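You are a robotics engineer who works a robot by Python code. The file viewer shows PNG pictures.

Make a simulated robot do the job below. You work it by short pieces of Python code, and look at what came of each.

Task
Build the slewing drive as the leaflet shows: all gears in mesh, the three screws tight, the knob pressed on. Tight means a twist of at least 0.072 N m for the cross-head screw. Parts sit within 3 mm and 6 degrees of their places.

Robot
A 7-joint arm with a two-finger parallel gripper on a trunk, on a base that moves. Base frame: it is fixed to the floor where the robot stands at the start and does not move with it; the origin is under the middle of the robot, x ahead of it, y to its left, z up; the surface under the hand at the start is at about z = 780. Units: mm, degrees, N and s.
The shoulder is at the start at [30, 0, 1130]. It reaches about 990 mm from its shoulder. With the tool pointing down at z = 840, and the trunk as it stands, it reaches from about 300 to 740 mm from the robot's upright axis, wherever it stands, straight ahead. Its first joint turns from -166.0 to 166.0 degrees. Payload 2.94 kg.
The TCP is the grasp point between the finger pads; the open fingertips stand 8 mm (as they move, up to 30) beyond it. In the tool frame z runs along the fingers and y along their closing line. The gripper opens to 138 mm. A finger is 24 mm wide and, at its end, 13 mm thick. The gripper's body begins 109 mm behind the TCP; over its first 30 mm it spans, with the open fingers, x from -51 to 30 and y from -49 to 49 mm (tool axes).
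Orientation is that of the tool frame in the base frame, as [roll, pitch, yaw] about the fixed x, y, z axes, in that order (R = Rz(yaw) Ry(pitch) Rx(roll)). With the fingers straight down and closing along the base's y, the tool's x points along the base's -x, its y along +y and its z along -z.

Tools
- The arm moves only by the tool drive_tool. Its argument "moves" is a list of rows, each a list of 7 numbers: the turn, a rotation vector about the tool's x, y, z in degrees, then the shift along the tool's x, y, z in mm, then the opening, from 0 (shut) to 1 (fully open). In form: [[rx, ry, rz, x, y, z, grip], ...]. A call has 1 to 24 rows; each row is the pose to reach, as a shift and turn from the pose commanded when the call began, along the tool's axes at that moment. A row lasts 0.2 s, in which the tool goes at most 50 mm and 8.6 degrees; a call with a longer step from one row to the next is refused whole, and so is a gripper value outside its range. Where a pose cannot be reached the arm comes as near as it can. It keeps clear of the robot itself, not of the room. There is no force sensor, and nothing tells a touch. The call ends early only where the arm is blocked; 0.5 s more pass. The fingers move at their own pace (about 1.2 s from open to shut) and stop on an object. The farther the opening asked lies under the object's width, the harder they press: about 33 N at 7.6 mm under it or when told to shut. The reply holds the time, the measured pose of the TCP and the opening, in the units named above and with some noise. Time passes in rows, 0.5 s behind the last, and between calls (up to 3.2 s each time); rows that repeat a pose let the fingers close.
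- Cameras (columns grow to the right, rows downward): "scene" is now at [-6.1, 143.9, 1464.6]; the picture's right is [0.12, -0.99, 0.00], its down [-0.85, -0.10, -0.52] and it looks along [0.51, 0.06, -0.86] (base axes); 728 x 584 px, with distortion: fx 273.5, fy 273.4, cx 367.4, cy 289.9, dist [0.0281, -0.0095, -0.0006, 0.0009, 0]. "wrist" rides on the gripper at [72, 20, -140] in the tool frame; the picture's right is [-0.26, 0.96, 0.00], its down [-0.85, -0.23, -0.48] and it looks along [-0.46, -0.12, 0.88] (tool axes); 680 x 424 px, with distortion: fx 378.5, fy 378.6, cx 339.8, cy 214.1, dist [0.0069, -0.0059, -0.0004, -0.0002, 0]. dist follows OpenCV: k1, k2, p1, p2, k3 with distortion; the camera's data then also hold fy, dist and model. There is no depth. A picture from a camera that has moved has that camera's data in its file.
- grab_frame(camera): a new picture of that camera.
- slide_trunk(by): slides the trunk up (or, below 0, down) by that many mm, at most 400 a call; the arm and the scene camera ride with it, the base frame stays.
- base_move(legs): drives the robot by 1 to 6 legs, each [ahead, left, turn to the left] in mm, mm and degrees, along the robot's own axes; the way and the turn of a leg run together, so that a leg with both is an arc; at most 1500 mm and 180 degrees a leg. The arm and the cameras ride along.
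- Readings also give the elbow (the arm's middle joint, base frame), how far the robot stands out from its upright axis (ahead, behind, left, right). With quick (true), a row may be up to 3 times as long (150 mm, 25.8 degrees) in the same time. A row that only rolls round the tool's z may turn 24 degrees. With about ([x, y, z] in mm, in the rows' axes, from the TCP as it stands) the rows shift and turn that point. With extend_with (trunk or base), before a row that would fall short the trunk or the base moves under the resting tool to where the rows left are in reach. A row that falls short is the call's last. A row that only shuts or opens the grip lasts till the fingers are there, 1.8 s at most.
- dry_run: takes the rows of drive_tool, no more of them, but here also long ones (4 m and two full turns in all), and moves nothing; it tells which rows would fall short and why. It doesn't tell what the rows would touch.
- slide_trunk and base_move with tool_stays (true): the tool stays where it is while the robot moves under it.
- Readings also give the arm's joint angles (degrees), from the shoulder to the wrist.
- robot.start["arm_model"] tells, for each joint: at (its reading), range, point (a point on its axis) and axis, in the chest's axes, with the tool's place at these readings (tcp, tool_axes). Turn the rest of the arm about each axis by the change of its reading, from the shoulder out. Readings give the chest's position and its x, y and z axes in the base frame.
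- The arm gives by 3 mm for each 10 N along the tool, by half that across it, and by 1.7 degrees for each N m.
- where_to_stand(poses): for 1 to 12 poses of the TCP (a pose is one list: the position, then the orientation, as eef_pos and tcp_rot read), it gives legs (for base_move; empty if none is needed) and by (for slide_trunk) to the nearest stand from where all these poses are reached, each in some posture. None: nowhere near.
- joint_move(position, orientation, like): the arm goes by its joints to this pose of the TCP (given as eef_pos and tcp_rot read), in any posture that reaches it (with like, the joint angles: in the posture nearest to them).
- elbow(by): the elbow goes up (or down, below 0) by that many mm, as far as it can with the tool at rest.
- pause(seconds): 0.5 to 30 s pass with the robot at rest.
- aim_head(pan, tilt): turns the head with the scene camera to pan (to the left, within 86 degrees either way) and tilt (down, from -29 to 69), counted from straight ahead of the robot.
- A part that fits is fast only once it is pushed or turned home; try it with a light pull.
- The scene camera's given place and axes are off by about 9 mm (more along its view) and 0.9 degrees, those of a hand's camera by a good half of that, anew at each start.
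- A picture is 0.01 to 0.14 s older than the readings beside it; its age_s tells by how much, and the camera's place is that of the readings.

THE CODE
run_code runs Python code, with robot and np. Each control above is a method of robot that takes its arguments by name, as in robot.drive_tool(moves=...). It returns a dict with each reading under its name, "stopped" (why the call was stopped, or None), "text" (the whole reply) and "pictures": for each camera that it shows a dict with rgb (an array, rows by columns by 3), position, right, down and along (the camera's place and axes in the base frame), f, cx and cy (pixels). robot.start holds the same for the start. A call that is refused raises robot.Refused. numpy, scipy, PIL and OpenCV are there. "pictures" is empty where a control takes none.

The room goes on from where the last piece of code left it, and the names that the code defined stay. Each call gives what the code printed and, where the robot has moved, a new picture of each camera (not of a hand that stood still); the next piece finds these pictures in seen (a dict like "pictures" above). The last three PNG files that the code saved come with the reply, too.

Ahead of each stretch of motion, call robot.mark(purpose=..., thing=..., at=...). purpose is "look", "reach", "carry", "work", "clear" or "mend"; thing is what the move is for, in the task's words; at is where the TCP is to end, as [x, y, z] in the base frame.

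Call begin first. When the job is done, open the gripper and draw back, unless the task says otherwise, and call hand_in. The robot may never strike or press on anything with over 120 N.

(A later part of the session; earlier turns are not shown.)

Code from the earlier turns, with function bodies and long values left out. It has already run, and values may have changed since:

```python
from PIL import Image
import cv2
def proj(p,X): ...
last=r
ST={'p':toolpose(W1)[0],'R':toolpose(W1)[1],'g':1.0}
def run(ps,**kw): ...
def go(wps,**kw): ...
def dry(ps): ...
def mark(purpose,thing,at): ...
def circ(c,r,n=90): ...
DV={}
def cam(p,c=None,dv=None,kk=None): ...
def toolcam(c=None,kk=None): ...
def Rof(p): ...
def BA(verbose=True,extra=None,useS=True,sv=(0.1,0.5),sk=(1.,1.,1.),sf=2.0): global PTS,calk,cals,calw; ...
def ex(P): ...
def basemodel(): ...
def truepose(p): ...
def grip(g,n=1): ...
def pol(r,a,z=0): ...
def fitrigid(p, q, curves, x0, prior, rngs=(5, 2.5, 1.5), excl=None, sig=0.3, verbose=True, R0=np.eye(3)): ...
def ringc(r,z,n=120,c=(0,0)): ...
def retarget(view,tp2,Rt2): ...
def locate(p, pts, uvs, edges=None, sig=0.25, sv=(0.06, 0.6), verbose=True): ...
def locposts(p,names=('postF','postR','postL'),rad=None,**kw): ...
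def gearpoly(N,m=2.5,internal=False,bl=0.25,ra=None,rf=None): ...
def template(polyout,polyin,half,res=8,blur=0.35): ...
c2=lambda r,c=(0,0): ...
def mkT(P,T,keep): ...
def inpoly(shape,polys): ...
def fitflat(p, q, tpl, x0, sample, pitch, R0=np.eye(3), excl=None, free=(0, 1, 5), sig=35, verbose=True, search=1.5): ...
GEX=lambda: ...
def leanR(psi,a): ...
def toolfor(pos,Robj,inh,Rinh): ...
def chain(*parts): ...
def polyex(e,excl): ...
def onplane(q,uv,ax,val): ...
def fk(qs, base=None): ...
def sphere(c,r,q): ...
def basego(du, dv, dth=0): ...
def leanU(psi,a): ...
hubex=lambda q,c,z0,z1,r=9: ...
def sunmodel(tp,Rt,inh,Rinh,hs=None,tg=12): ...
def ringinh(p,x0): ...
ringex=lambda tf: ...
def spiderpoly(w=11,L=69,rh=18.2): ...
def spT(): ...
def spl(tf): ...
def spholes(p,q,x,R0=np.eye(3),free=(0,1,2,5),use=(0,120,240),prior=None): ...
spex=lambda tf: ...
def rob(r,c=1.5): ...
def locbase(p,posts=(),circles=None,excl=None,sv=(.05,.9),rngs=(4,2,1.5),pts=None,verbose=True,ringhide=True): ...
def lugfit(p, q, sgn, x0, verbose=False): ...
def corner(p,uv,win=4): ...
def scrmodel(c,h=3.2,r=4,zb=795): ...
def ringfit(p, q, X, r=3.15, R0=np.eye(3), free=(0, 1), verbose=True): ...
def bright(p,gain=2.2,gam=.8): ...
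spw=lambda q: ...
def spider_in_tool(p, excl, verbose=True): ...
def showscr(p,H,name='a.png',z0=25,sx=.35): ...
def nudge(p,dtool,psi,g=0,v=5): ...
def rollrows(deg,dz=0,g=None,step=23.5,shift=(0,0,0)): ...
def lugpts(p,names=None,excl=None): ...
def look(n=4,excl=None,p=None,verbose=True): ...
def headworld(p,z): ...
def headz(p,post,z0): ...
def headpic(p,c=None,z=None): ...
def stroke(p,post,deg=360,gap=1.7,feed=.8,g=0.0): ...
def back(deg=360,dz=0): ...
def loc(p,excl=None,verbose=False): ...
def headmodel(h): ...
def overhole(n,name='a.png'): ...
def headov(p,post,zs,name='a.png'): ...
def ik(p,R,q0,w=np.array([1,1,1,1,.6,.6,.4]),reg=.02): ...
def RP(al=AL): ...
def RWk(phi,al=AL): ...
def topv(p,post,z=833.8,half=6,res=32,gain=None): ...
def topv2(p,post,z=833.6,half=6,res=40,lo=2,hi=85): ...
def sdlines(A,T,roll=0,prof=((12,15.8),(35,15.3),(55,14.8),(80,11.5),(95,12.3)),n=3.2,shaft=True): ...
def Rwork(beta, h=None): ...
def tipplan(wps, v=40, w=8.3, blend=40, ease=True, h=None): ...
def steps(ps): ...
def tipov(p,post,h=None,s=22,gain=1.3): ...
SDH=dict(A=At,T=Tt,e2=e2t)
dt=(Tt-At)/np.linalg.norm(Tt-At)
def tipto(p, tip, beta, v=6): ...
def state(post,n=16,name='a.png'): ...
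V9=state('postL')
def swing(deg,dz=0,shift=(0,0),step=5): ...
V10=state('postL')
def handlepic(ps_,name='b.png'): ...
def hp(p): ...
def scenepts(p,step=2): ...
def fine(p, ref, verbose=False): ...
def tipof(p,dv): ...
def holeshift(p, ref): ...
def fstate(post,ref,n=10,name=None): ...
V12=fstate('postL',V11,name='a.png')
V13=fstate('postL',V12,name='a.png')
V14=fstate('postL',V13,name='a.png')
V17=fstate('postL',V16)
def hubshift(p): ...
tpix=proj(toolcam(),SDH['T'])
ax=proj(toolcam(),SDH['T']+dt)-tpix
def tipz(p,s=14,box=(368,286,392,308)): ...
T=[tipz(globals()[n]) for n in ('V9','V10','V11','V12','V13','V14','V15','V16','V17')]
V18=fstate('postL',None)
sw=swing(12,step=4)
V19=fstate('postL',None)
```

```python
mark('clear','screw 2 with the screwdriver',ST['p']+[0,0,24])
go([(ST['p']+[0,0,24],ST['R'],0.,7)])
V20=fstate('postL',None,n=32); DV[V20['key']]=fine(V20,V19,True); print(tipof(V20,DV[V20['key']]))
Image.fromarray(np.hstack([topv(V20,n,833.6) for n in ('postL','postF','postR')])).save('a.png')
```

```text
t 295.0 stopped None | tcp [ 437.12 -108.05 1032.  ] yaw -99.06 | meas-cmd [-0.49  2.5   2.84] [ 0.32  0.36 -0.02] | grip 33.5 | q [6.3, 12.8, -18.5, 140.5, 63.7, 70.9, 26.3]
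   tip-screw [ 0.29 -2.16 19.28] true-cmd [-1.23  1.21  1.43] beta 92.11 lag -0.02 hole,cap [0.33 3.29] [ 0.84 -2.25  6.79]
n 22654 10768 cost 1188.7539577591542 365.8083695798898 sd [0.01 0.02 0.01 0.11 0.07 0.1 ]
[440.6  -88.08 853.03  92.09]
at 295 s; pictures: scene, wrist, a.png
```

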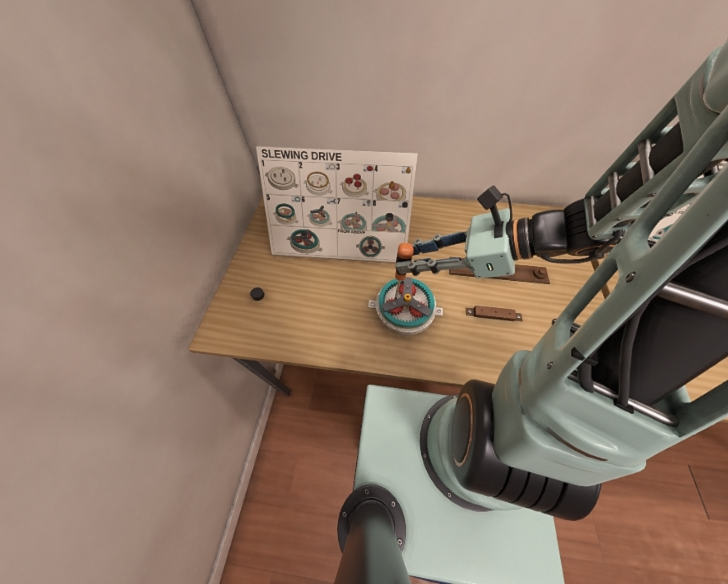

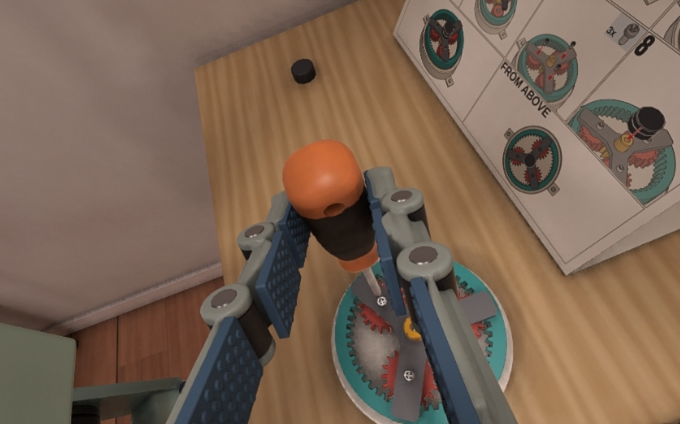

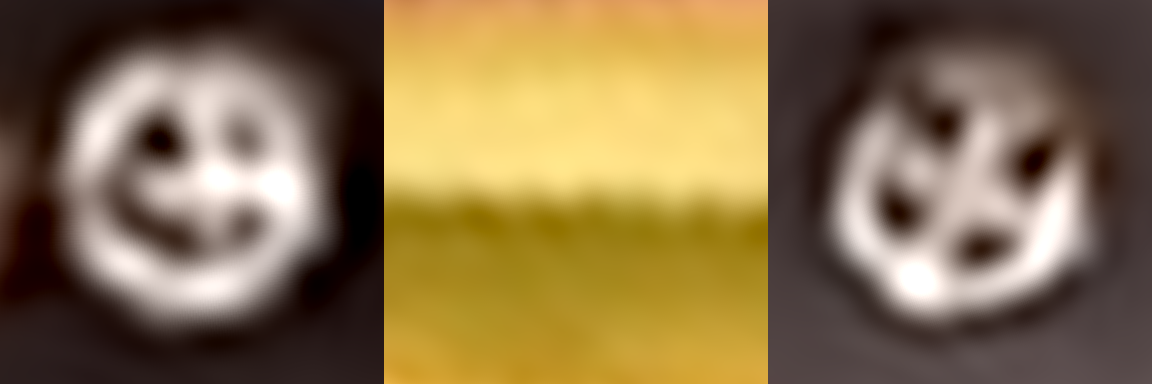

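```python
def curbeta():
    e=ST['R']@SDH['e2']; return np.degrees(np.arctan2(-e[1],-e[0]))
def backto(b0,b1,tip,lift=None,w=12):
    # from beta b0 (now) to b1, tip ends at the commanded place 'tip', arriving from above
    T0=ST['p']+ST['R']@SDH['T']; tip=np.array(tip,float); n=max(2,int(np.ceil(abs(b1-b0)/60))); zt=max(T0[2],lift or 0); wps=[]
    for k in range(1,n+1):
        f=k/n; P=T0+(tip-T0)*f; P[2]=zt if k<n else max(tip[2]+7,min(zt,tip[2]+10))
        wps.append((P,Rwork(b0+(b1-b0)*f),0.))
    wps.append((tip,Rwork(b1),0.,4))
    return tipplan(wps,v=30,w=w,blend=5)
mark('work','screw 2 with the screwdriver',np.r_[PTS['postL'][:2],831.5]-Rwork(-86)@SDH['T'])
ps=backto(curbeta()-360,-86,np.r_[PTS['postL'][:2],836]-[-1.8,2.8,1.3]); print(len(ps),steps(ps))
run(ps,quick=True)
V21=fstate('postL',V13,name='a.png')
```

```text
19 (np.float64(4.477119179675009), np.float64(11.770100272306934))
t 299.3 stopped None | tcp [ 444.63  -67.94 1014.19] yaw 82.67 | meas-cmd [0.2  0.96 1.6 ] [ 0.2   0.14 -0.16] | grip 33.5 | q [-36.0, 37.7, 14.4, 99.9, -34.0, 97.1, -18.8]
   tip-screw [1.54 0.33 2.26] true-cmd [-0.26  3.13  1.16] beta -86.20 lag -0.20 hole,cap [-0.2   0.57] [ 1.11  2.09 -1.32]
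at 299 s; pictures: scene, wrist, a.png
```

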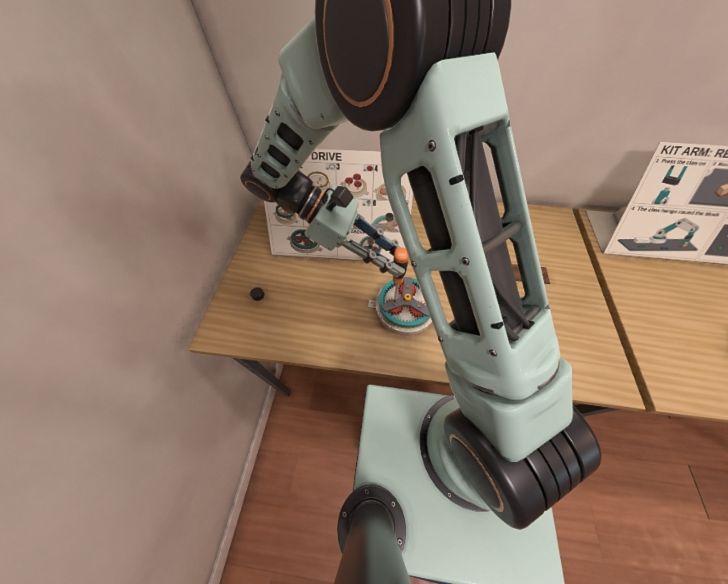

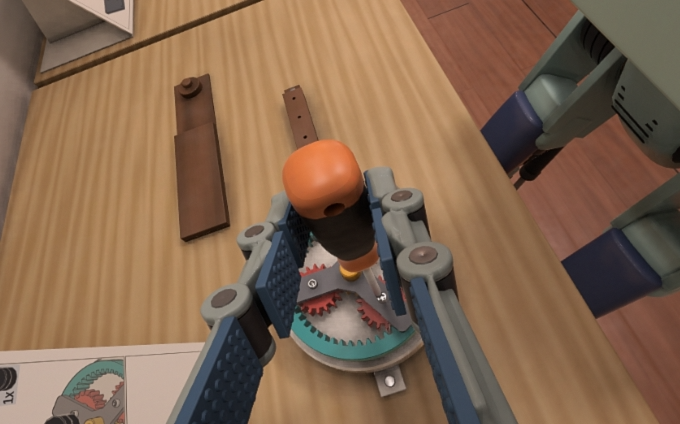

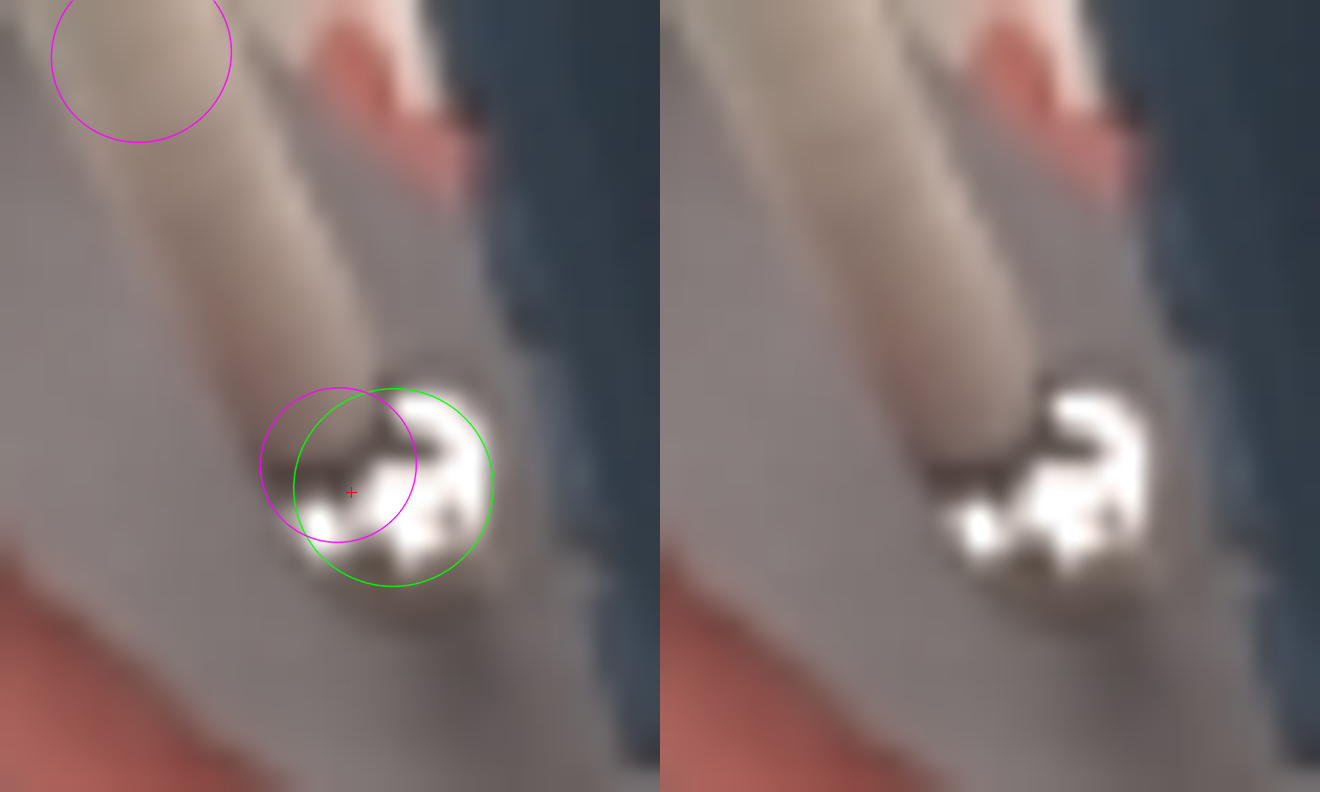

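```python
p0,R0=ST['p'].copy(),ST['R'].copy()
run([(p0+[-1.8,0,z],R0,0.) for z in (-.3,-1.8,-3.8,-5.8,-7.8)])
V22=fstate('postL',V13,name='a.png')
```

```text
t 300.4 stopped None | tcp [ 442.53  -67.1  1012.64] yaw 82.66 | meas-cmd [-0.1   1.79  7.85] [ 0.1   0.07 -0.17] | grip 33.5 | q [-36.2, 38.1, 14.4, 100.1, -33.9, 96.7, -18.2]
   tip-screw [-0.07  0.35 -1.26] true-cmd [-0.07  3.15  5.44] beta -86.20 lag -0.20 hole,cap [-0.32  0.58] [ 1.08  1.89 -1.07]
at 300 s; pictures: scene, wrist, a.png
```

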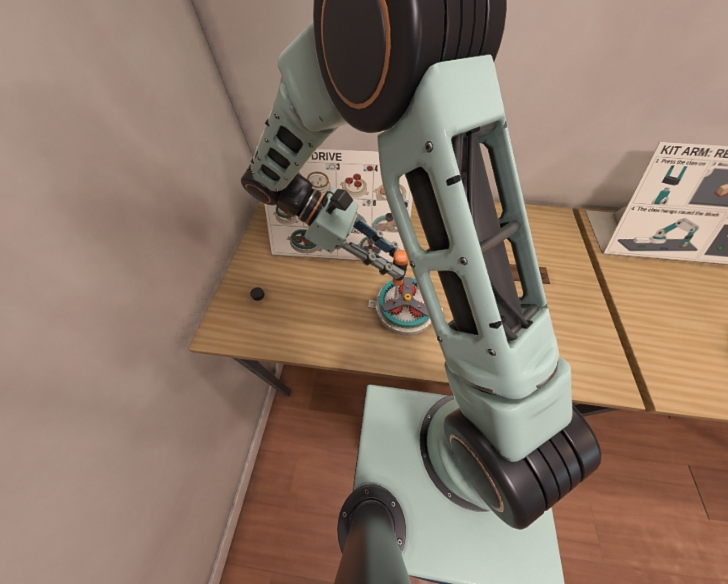

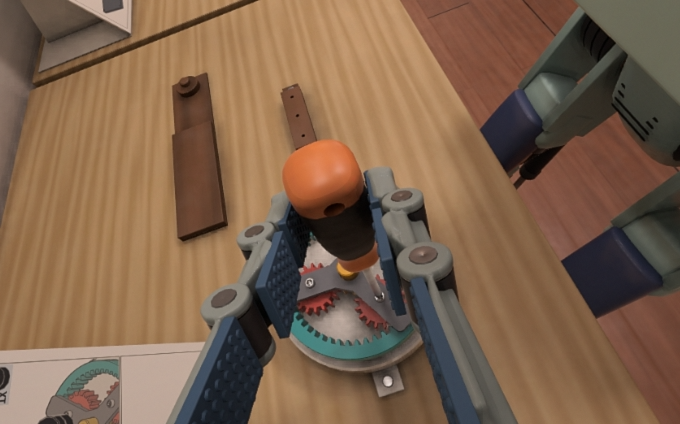

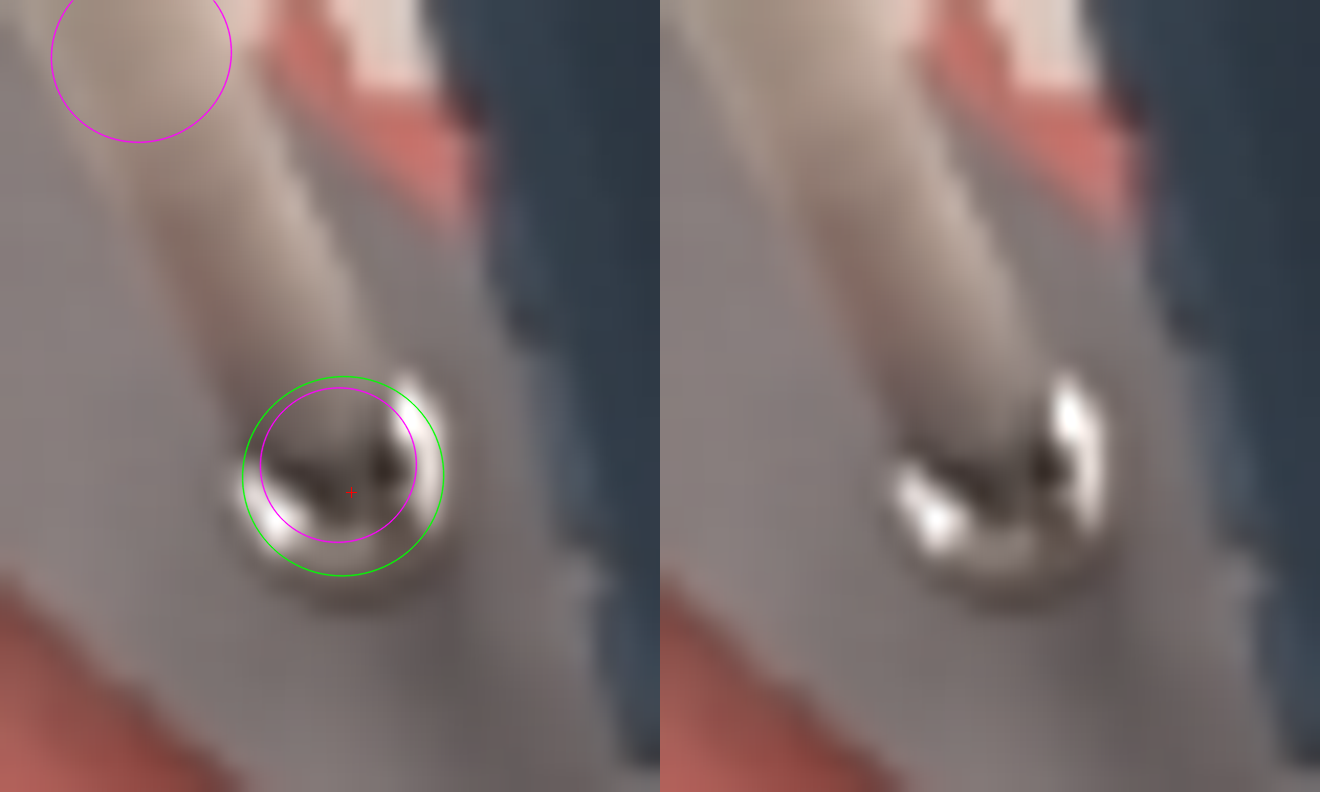

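```python
run(swing(14,step=3.5))
V23=fstate('postL',V13,name='a.png'); print(tipof(V23,fine(V23,V22))-[440,-85.95,833.6,0],tipof(V23,fine(V23,V14))-[440,-85.95,833.6,0])
```

```text
t 301.7 stopped None | tcp [ 446.16  -68.14 1010.26] yaw 69.22 | meas-cmd [-1.21  1.98  5.47] [-0.24  0.28  0.39] | grip 33.5 | q [-33.4, 41.9, 11.8, 92.5, -27.2, 101.5, -15.3]
   tip-screw [ 0.1   0.49 -1.55] true-cmd [0.1  3.29 5.15] beta -99.57 lag 0.43 hole,cap [-0.72  0.69] [ 1.59  2.04 -1.22]
[  0.1    0.54  -1.4  -99.54] [  0.07   0.48  -1.5  -99.57]
at 302 s; pictures: scene, wrist, a.png
```

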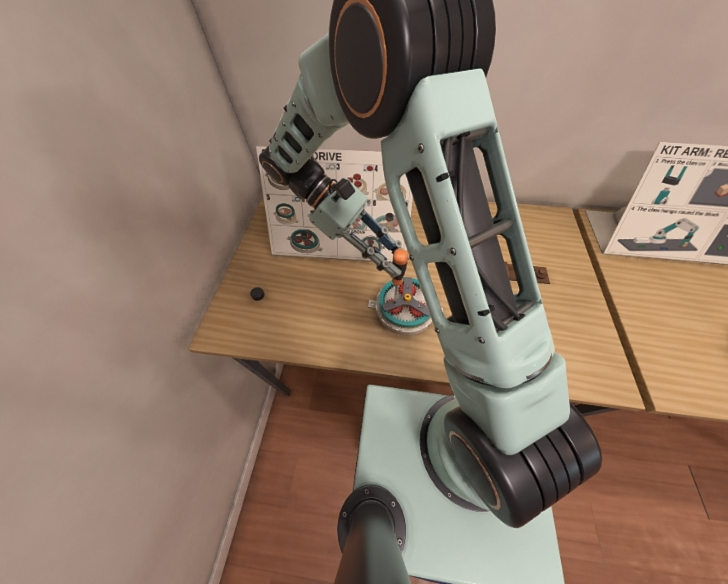

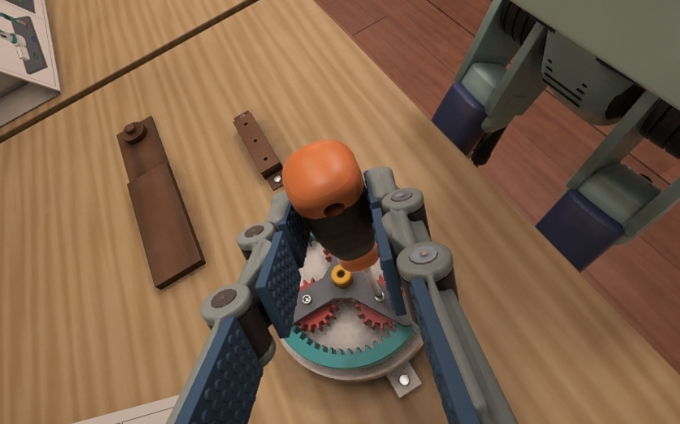

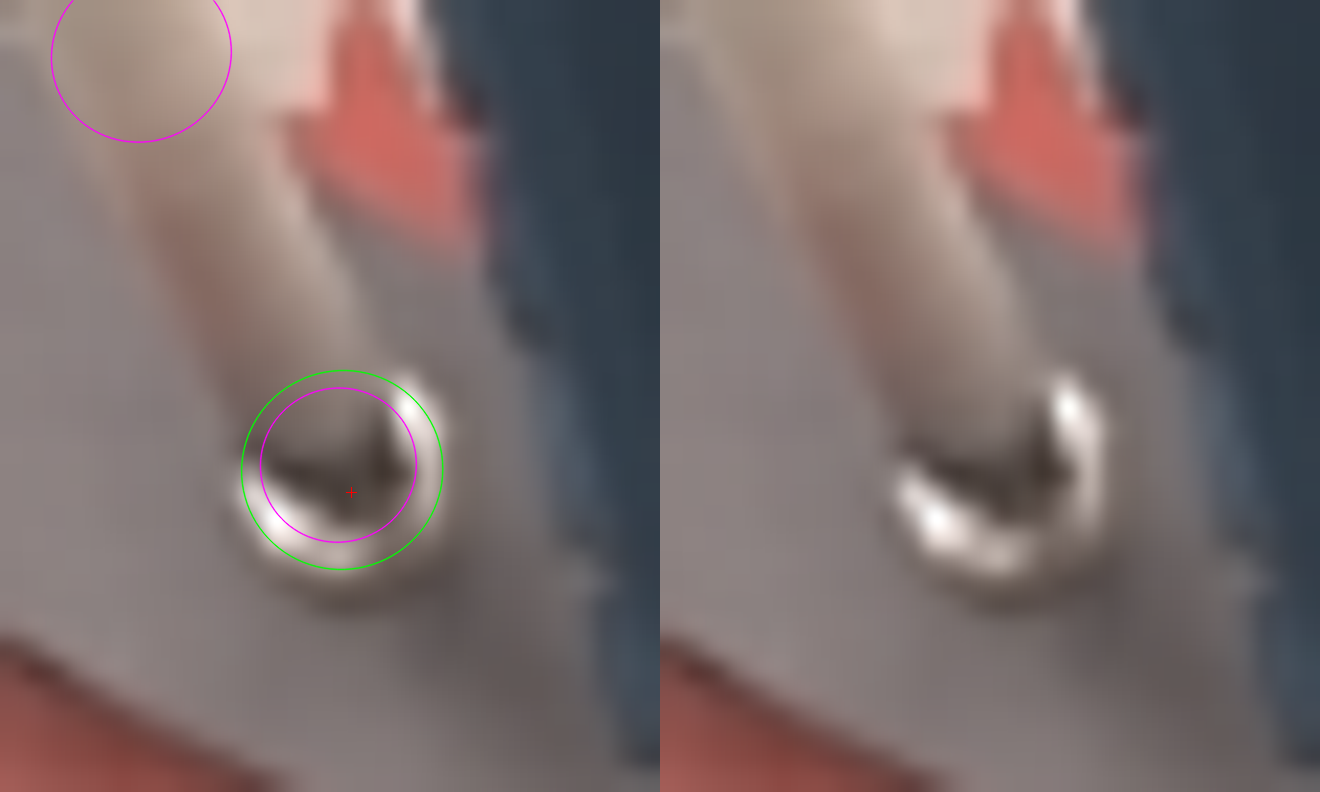

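```python
run(swing(15,step=3.75))
V24=fstate('postL',V14,name='a.png'); print(tipof(V24,fine(V24,V23))-[440,-85.95,833.6,0]); handlepic([V14,V23,V24])
```

```text
t 302.8 stopped None | tcp [ 452.88  -71.04 1010.92] yaw 54.55 | meas-cmd [0.95 1.62 6.13] [0.01 0.46 0.73] | grip 33.5 | q [-29.4, 44.9, 9.1, 86.1, -19.4, 105.5, -11.3]
   tip-screw [ 0.22  0.36 -1.3 ] true-cmd [0.22 3.16 5.4 ] beta -114.37 lag 0.63 hole,cap [-0.19  0.58] [2.31 0.61 1.55]
[   0.21    0.33   -1.44 -114.37]
at 303 s; pictures: scene, wrist, a.png, b.png
```

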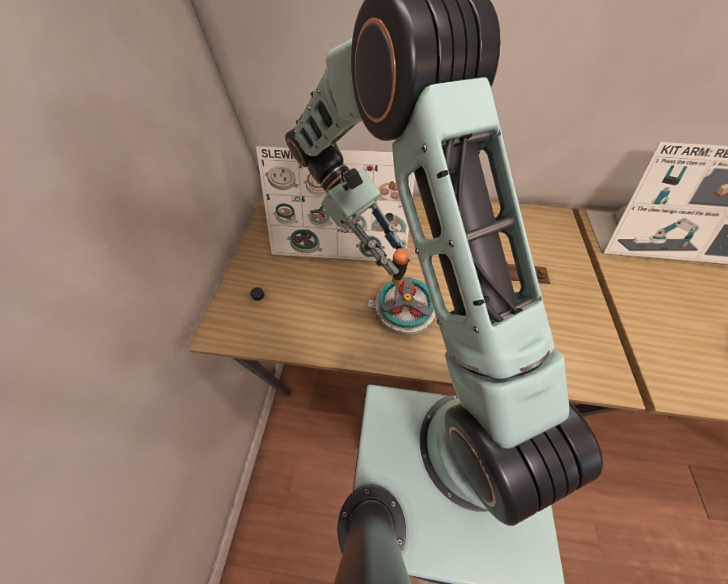

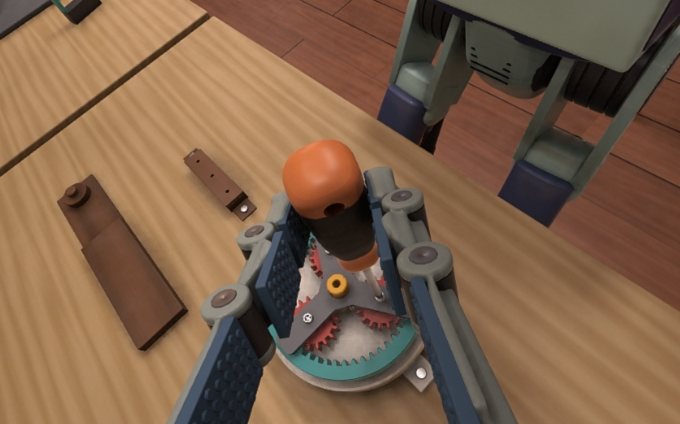

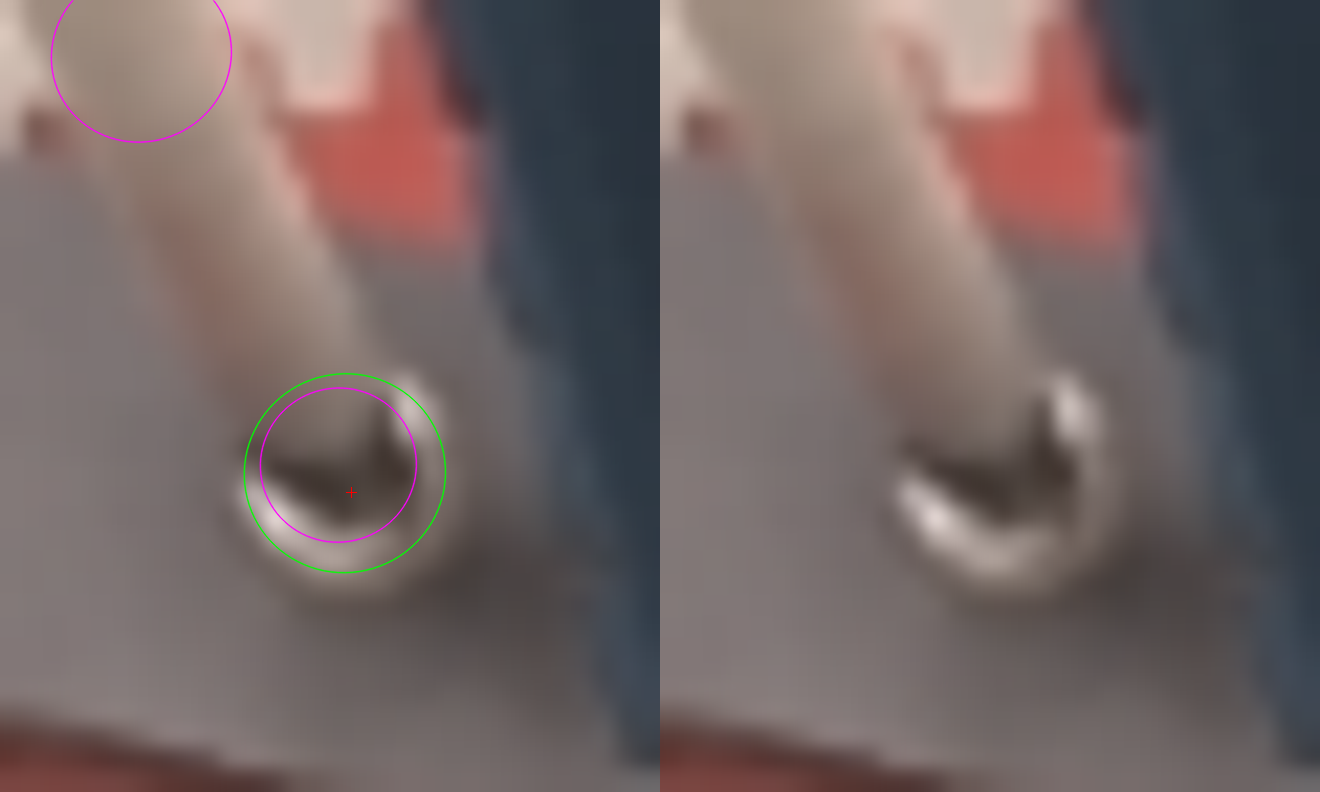

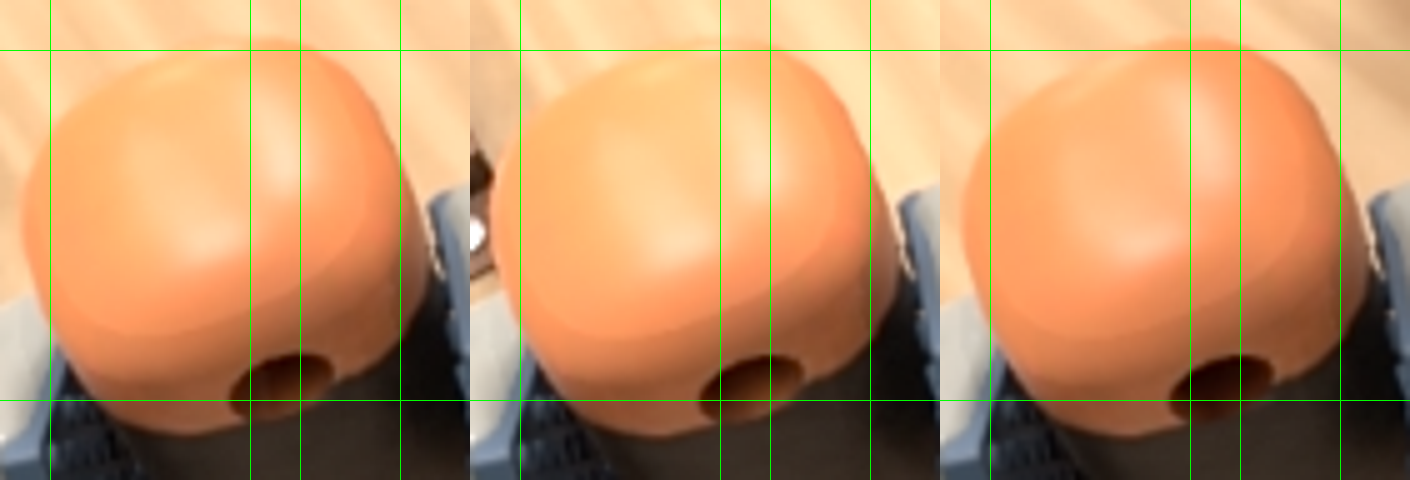

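```python
def ikb(p,R,q0,dz,w=np.array([1,1,1,1,.6,.6,.4]),reg=.02):
    return ik(np.array(p)-[0,0,dz],R,q0,w,reg)
for dz in (0,90):
  for n in ('postF','postR'):
    q=last['joint angles']; out=[]
    for b in (-114,-74,-44,-24,-74,-114,-140,-160,-180,-200,-230,-260,-280,-295,-310):
        R=Rwork(b); q,e=ikb(np.r_[PTS[n][:2],830]-R@SDH['T'],R,q,dz); out.append('%d:%d/%d%s'%(b,q[3],q[5],'!%.0f'%e if e>.5 else ''))
    print(dz,n,' '.join(out))
```

```text
0 postF -114:78/107 -74:104/89 -44:126/75 -24:142/64 -74:104/90 -114:78/107 -140:68/114 -160:67/114 -180:72/110 -200:81/103 -230:101/89 -260:123/74 -280:139/64 -295:146/58!13 -310:146/50!52
0 postR -114:95/99 -74:117/85 -44:137/73 -24:146/66!20 -74:117/85 -114:95/99 -140:87/104 -160:85/105 -180:88/104 -200:95/99 -230:110/89 -260:130/78 -280:144/69 -295:146/66!33 -310:146/62!73
90 postF -114:77/99 -74:103/83 -44:126/71 -24:141/66 -74:103/84 -114:77/100 -140:67/106 -160:66/107 -180:71/102 -200:80/95 -230:100/80 -260:123/67 -280:138/61 -295:146/60!9 -310:146/63!50
90 postR -114:94/90 -74:116/78 -44:136/69 -24:146/67!15 -74:116/78 -114:94/91 -140:86/96 -160:84/97 -180:87/94 -200:94/90 -230:110/80 -260:129/70 -280:143/66 -295:146/69!28 -310:146/78!69
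at 303 s; pictures: none, as the robot has not moved
```

```python
mark('work','screw 3 with the screwdriver',np.r_[PTS['postF'][:2],831.5]-Rwork(-68)@SDH['T'])
T0=ST['p']+ST['R']@SDH['T']; Fp=np.r_[PTS['postF'][:2],0]-[-.3,2.9,1.2]
ps=tipplan([(T0+[0,0,20],ST['R'],0.,8),(Fp+[-2,1,848],Rwork(-69),0.),(Fp+[0,0,836.5],Rwork(-68),0.,5)],v=20,w=8,blend=6); print(len(ps),steps(ps))
run(ps)
V25=fstate('postF',V12,n=24,name='a.png')
Image.fromarray(np.hstack([topv(V25,n,833.6) for n in ('postL','postF','postR')])).save('b.png')
```

```text
12 (np.float64(8.044624328629574), np.float64(7.487617955869048))
t 305.5 stopped None | tcp [ 492.71  -99.69 1013.72] yaw 100.87 | meas-cmd [-0.19  2.01  0.53] [0.36 0.56 0.04] | grip 33.5 | q [-33.9, 32.9, 15.0, 108.7, -47.9, 87.5, -28.0]
   tip-screw [-1.54  0.41  2.67] true-cmd [-1.84  3.31  0.97] beta -68.01 lag -0.01 hole,cap [-0.69  0.61] [-0.19  1.82 -2.13]
at 306 s; pictures: scene, wrist, a.png, b.png
```

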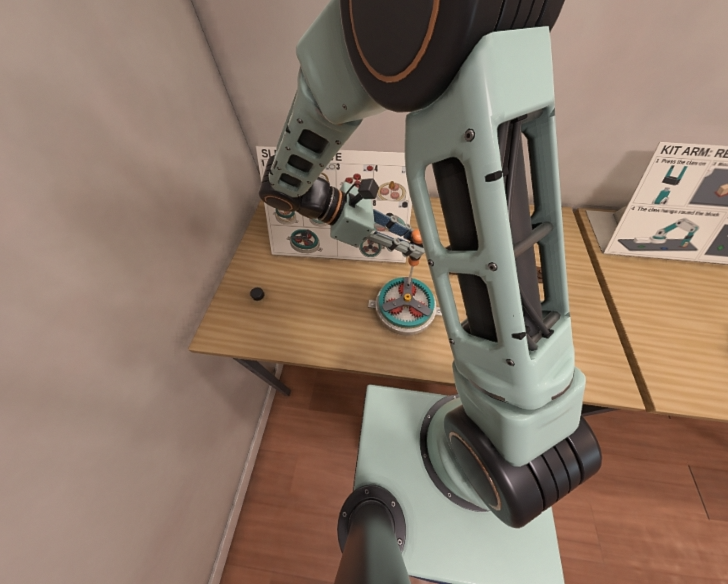

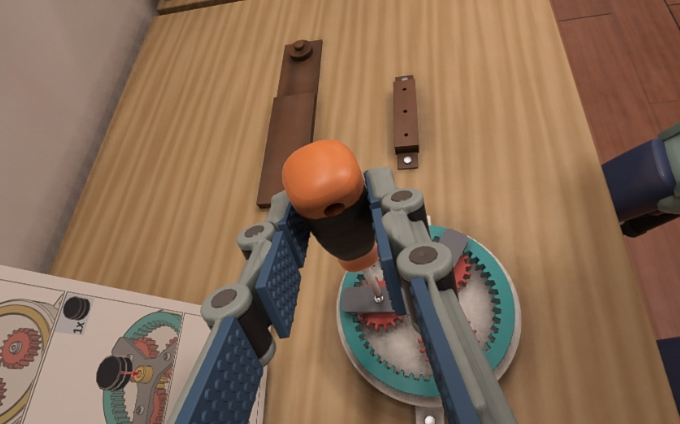

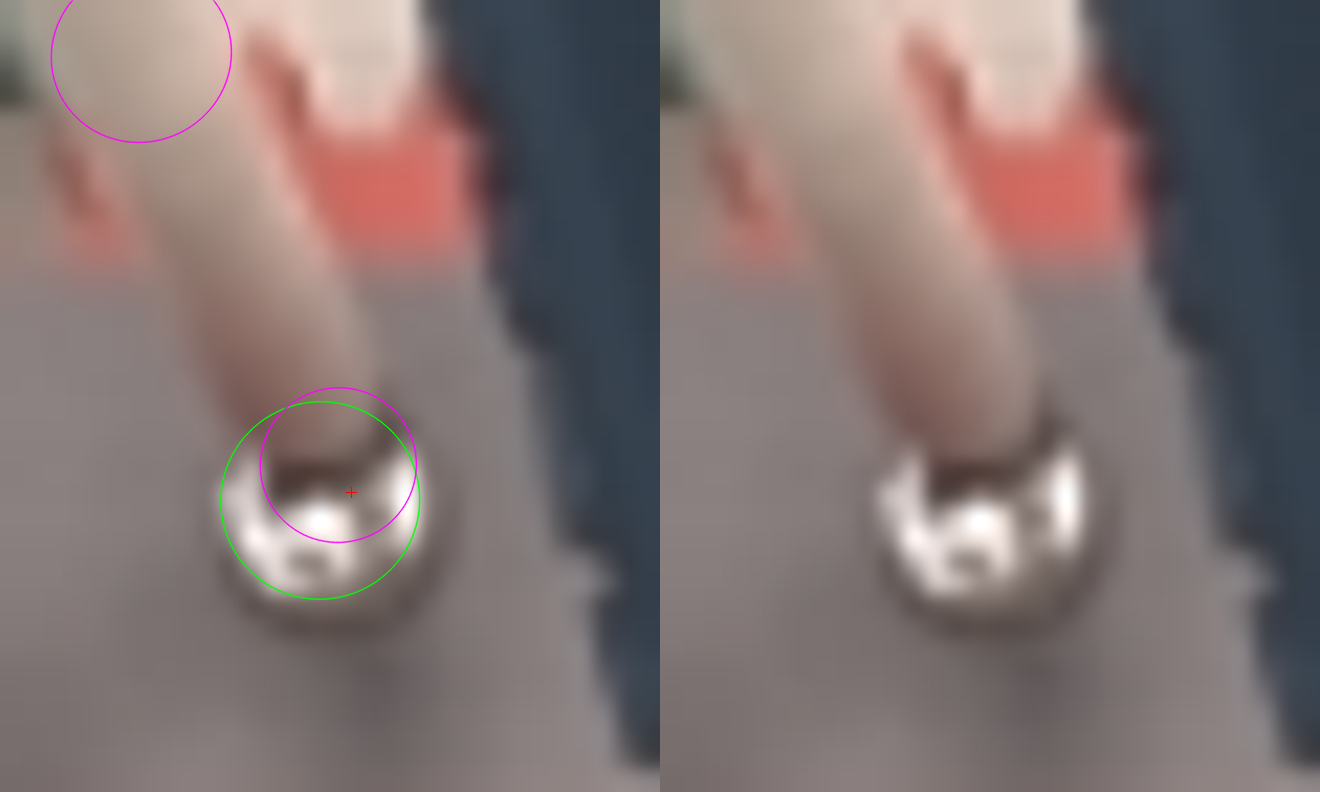

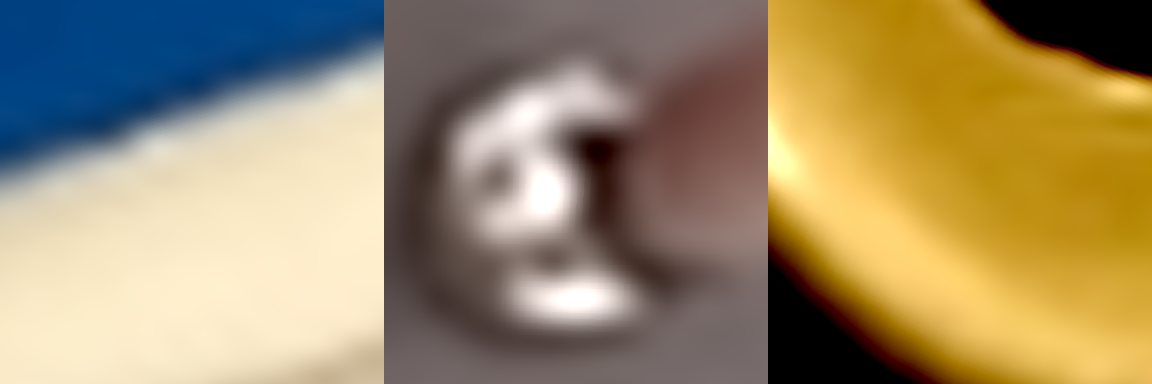

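```python
p0,R0=ST['p'].copy(),ST['R'].copy()
run([(p0+[1.4,0,z],R0,0.) for z in (-.3,-1.8,-3.8,-5.8,-7.7)])
V26=fstate('postF',V25); I1=tipov(V26,'postF',s=14)
if np.hypot(*(V26['tip'][:2]-[0,.4]))<.9 and V26['tip'][2]<0:
    run(swing(16,step=4)); V27=fstate('postF',V26); I1=np.vstack([I1,tipov(V27,'postF',s=14)])
Image.fromarray(I1).save('a.png')
dry(swing(200,step=8))
```

```text
t 306.7 stopped None | tcp [ 493.44  -99.32 1012.09] yaw 100.90 | meas-cmd [-0.86  2.38  6.6 ] [0.12 0.43 0.07] | grip 33.5 | q [-34.0, 33.7, 14.8, 108.5, -48.2, 87.3, -27.5]
   tip-screw [-0.25  0.35 -1.62] true-cmd [-1.95  3.25  4.38] beta -68.03 lag -0.03 hole,cap [-0.82  0.57] [-0.16  1.8  -2.02]
t 307.8 stopped None | tcp [ 501.05  -99.48 1012.43] yaw 84.94 | meas-cmd [1.17 1.99 6.94] [-0.    0.88  0.12] | grip 33.5 | q [-31.8, 39.8, 12.1, 96.4, -39.9, 95.3, -26.0]
   tip-screw [-0.16  0.38 -1.58] true-cmd [-1.86  3.28  4.42] beta -83.90 lag 0.10 hole,cap [-0.34  0.15] [ 0.9   1.76 -1.99]
would fall short: row 22, 23, 24 (row 22: joint 4 at its end (1 is at the shoulder); short by 2.0 mm and 113.0 degrees; another posture of the arm reaches the last pose; with extend_with the robot looks for a place from which the rows are in reach)
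at 308 s; pictures: scene, wrist, a.png
```

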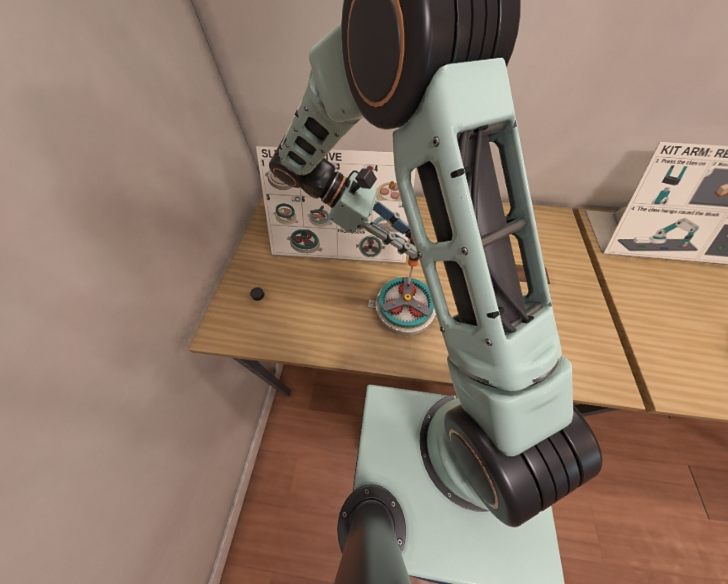

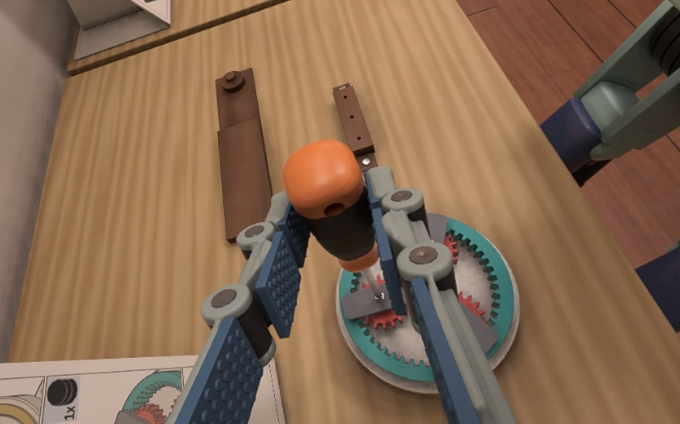

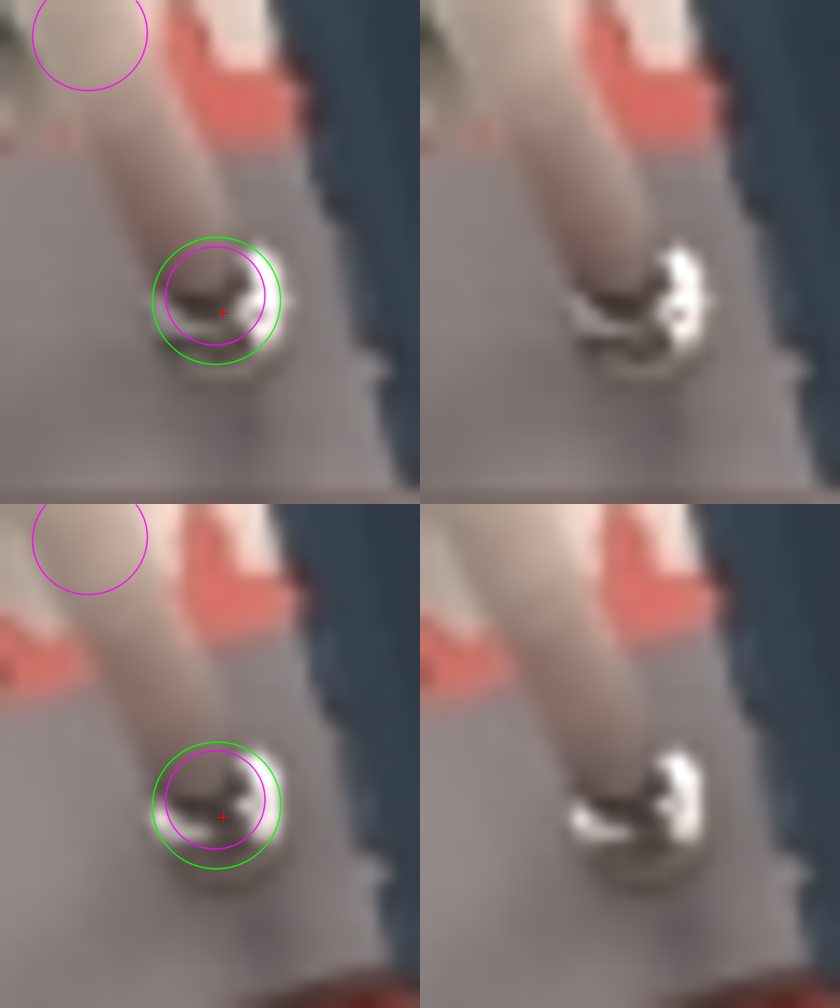

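```python
prev=V27; FS=[V27]
for d in (50,45,36):
    r=run(swing(d,step=7.5))
    p=fstate('postF',None); FS.append(p)
    if p['lag']>.45 or r['stopped'] or 'short' in r['text'] or p['tip'][2]>0: break
Image.fromarray(np.hstack([tipz(p) for p in FS])).save('a.png'); handlepic(FS[-3:])
```

```text
t 309.8 stopped None | tcp [ 513.65 -109.29 1011.37] yaw 34.84 | meas-cmd [-0.81  0.78  5.88] [0.18 0.61 0.02] | grip 33.5 | q [-20.0, 53.1, 3.9, 69.4, -12.9, 113.8, -10.8]
   tip-screw [ 0.57  0.58 -1.26] true-cmd [-1.13  3.48  4.74] beta -133.97 lag 0.02 hole,cap [-0.61  0.78] [ 2.85  1.18 -0.34]
t 311.5 stopped None | tcp [ 516.71 -123.43 1009.72] yaw -10.08 | meas-cmd [-0.91  1.64  4.23] [0.62 0.7  0.1 ] | grip 33.5 | q [-7.0, 52.7, -4.3, 70.5, 15.7, 113.2, 10.1]
   tip-screw [ 0.7  -0.08 -1.67] true-cmd [-1.    2.82  4.33] beta -178.89 lag 0.10 hole,cap [-0.33  1.07] [ 1.46 -2.78  6.5 ]
t 312.8 stopped None | tcp [ 509.91 -132.99 1010.6 ] yaw -45.74 | meas-cmd [-1.8   2.95  5.11] [0.98 0.4  0.45] | grip 33.5 | q [2.4, 43.3, -9.4, 89.8, 34.8, 99.9, 21.5]
   tip-screw [ 0.53 -0.06 -1.18] true-cmd [-1.17  2.84  4.82] beta 145.49 lag 0.48 hole,cap [-0.67  1.28] [ 0.89 -2.63  7.54]
at 313 s; pictures: scene, wrist, a.png, b.png
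```

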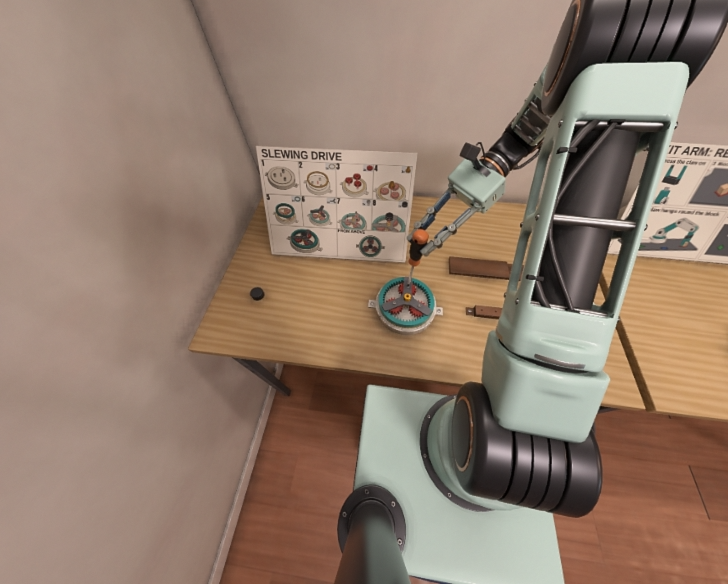

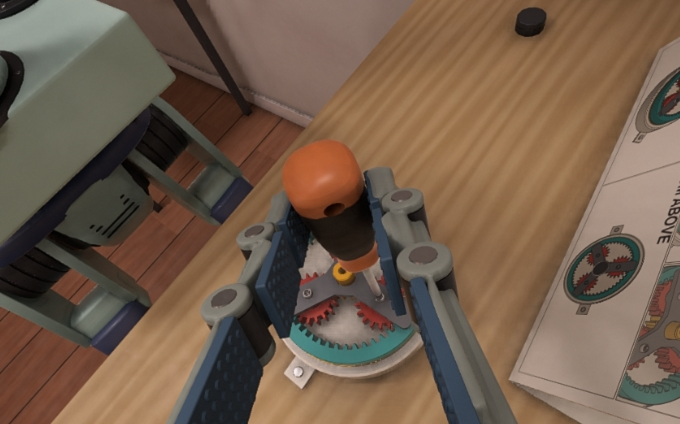

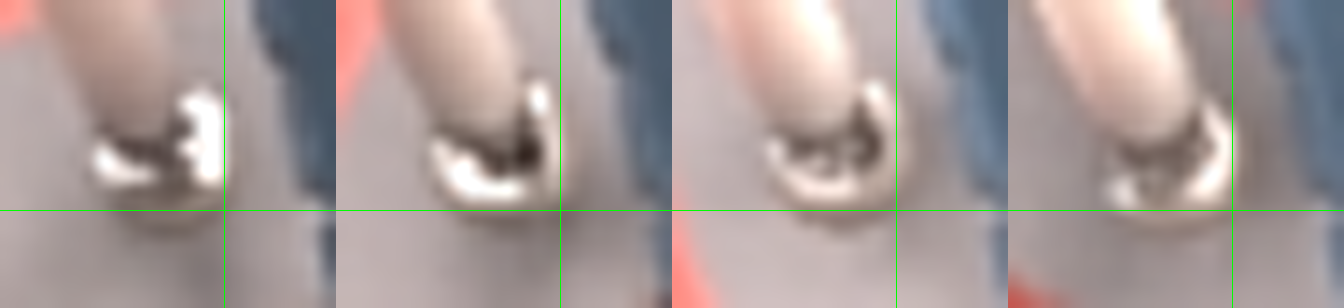

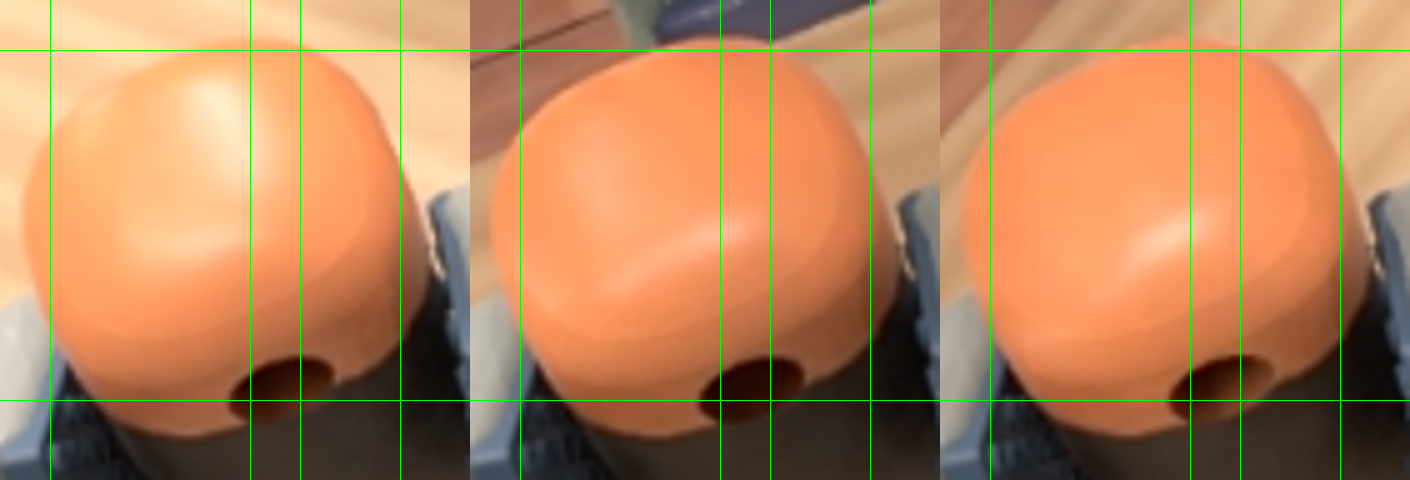

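```python
run(swing(20,step=5)); p=fstate('postF',FS[-1]); FS.append(p)
Image.fromarray(np.hstack([tipz(p) for p in FS[-4:]])).save('a.png'); handlepic(FS[-3:])
```

```text
t 313.9 stopped None | tcp [ 503.72 -138.29 1010.71] yaw -65.78 | meas-cmd [-2.18  1.49  5.22] [0.99 0.26 0.41] | grip 33.5 | q [6.2, 36.3, -12.4, 103.9, 45.0, 90.6, 24.6]
   tip-screw [ 0.43 -0.02 -0.93] true-cmd [-1.27  2.88  5.07] beta 125.40 lag 0.40 hole,cap [0.21 1.62] [ 1.04 -2.57  6.89]
at 314 s; pictures: scene, wrist, a.png, b.png
```

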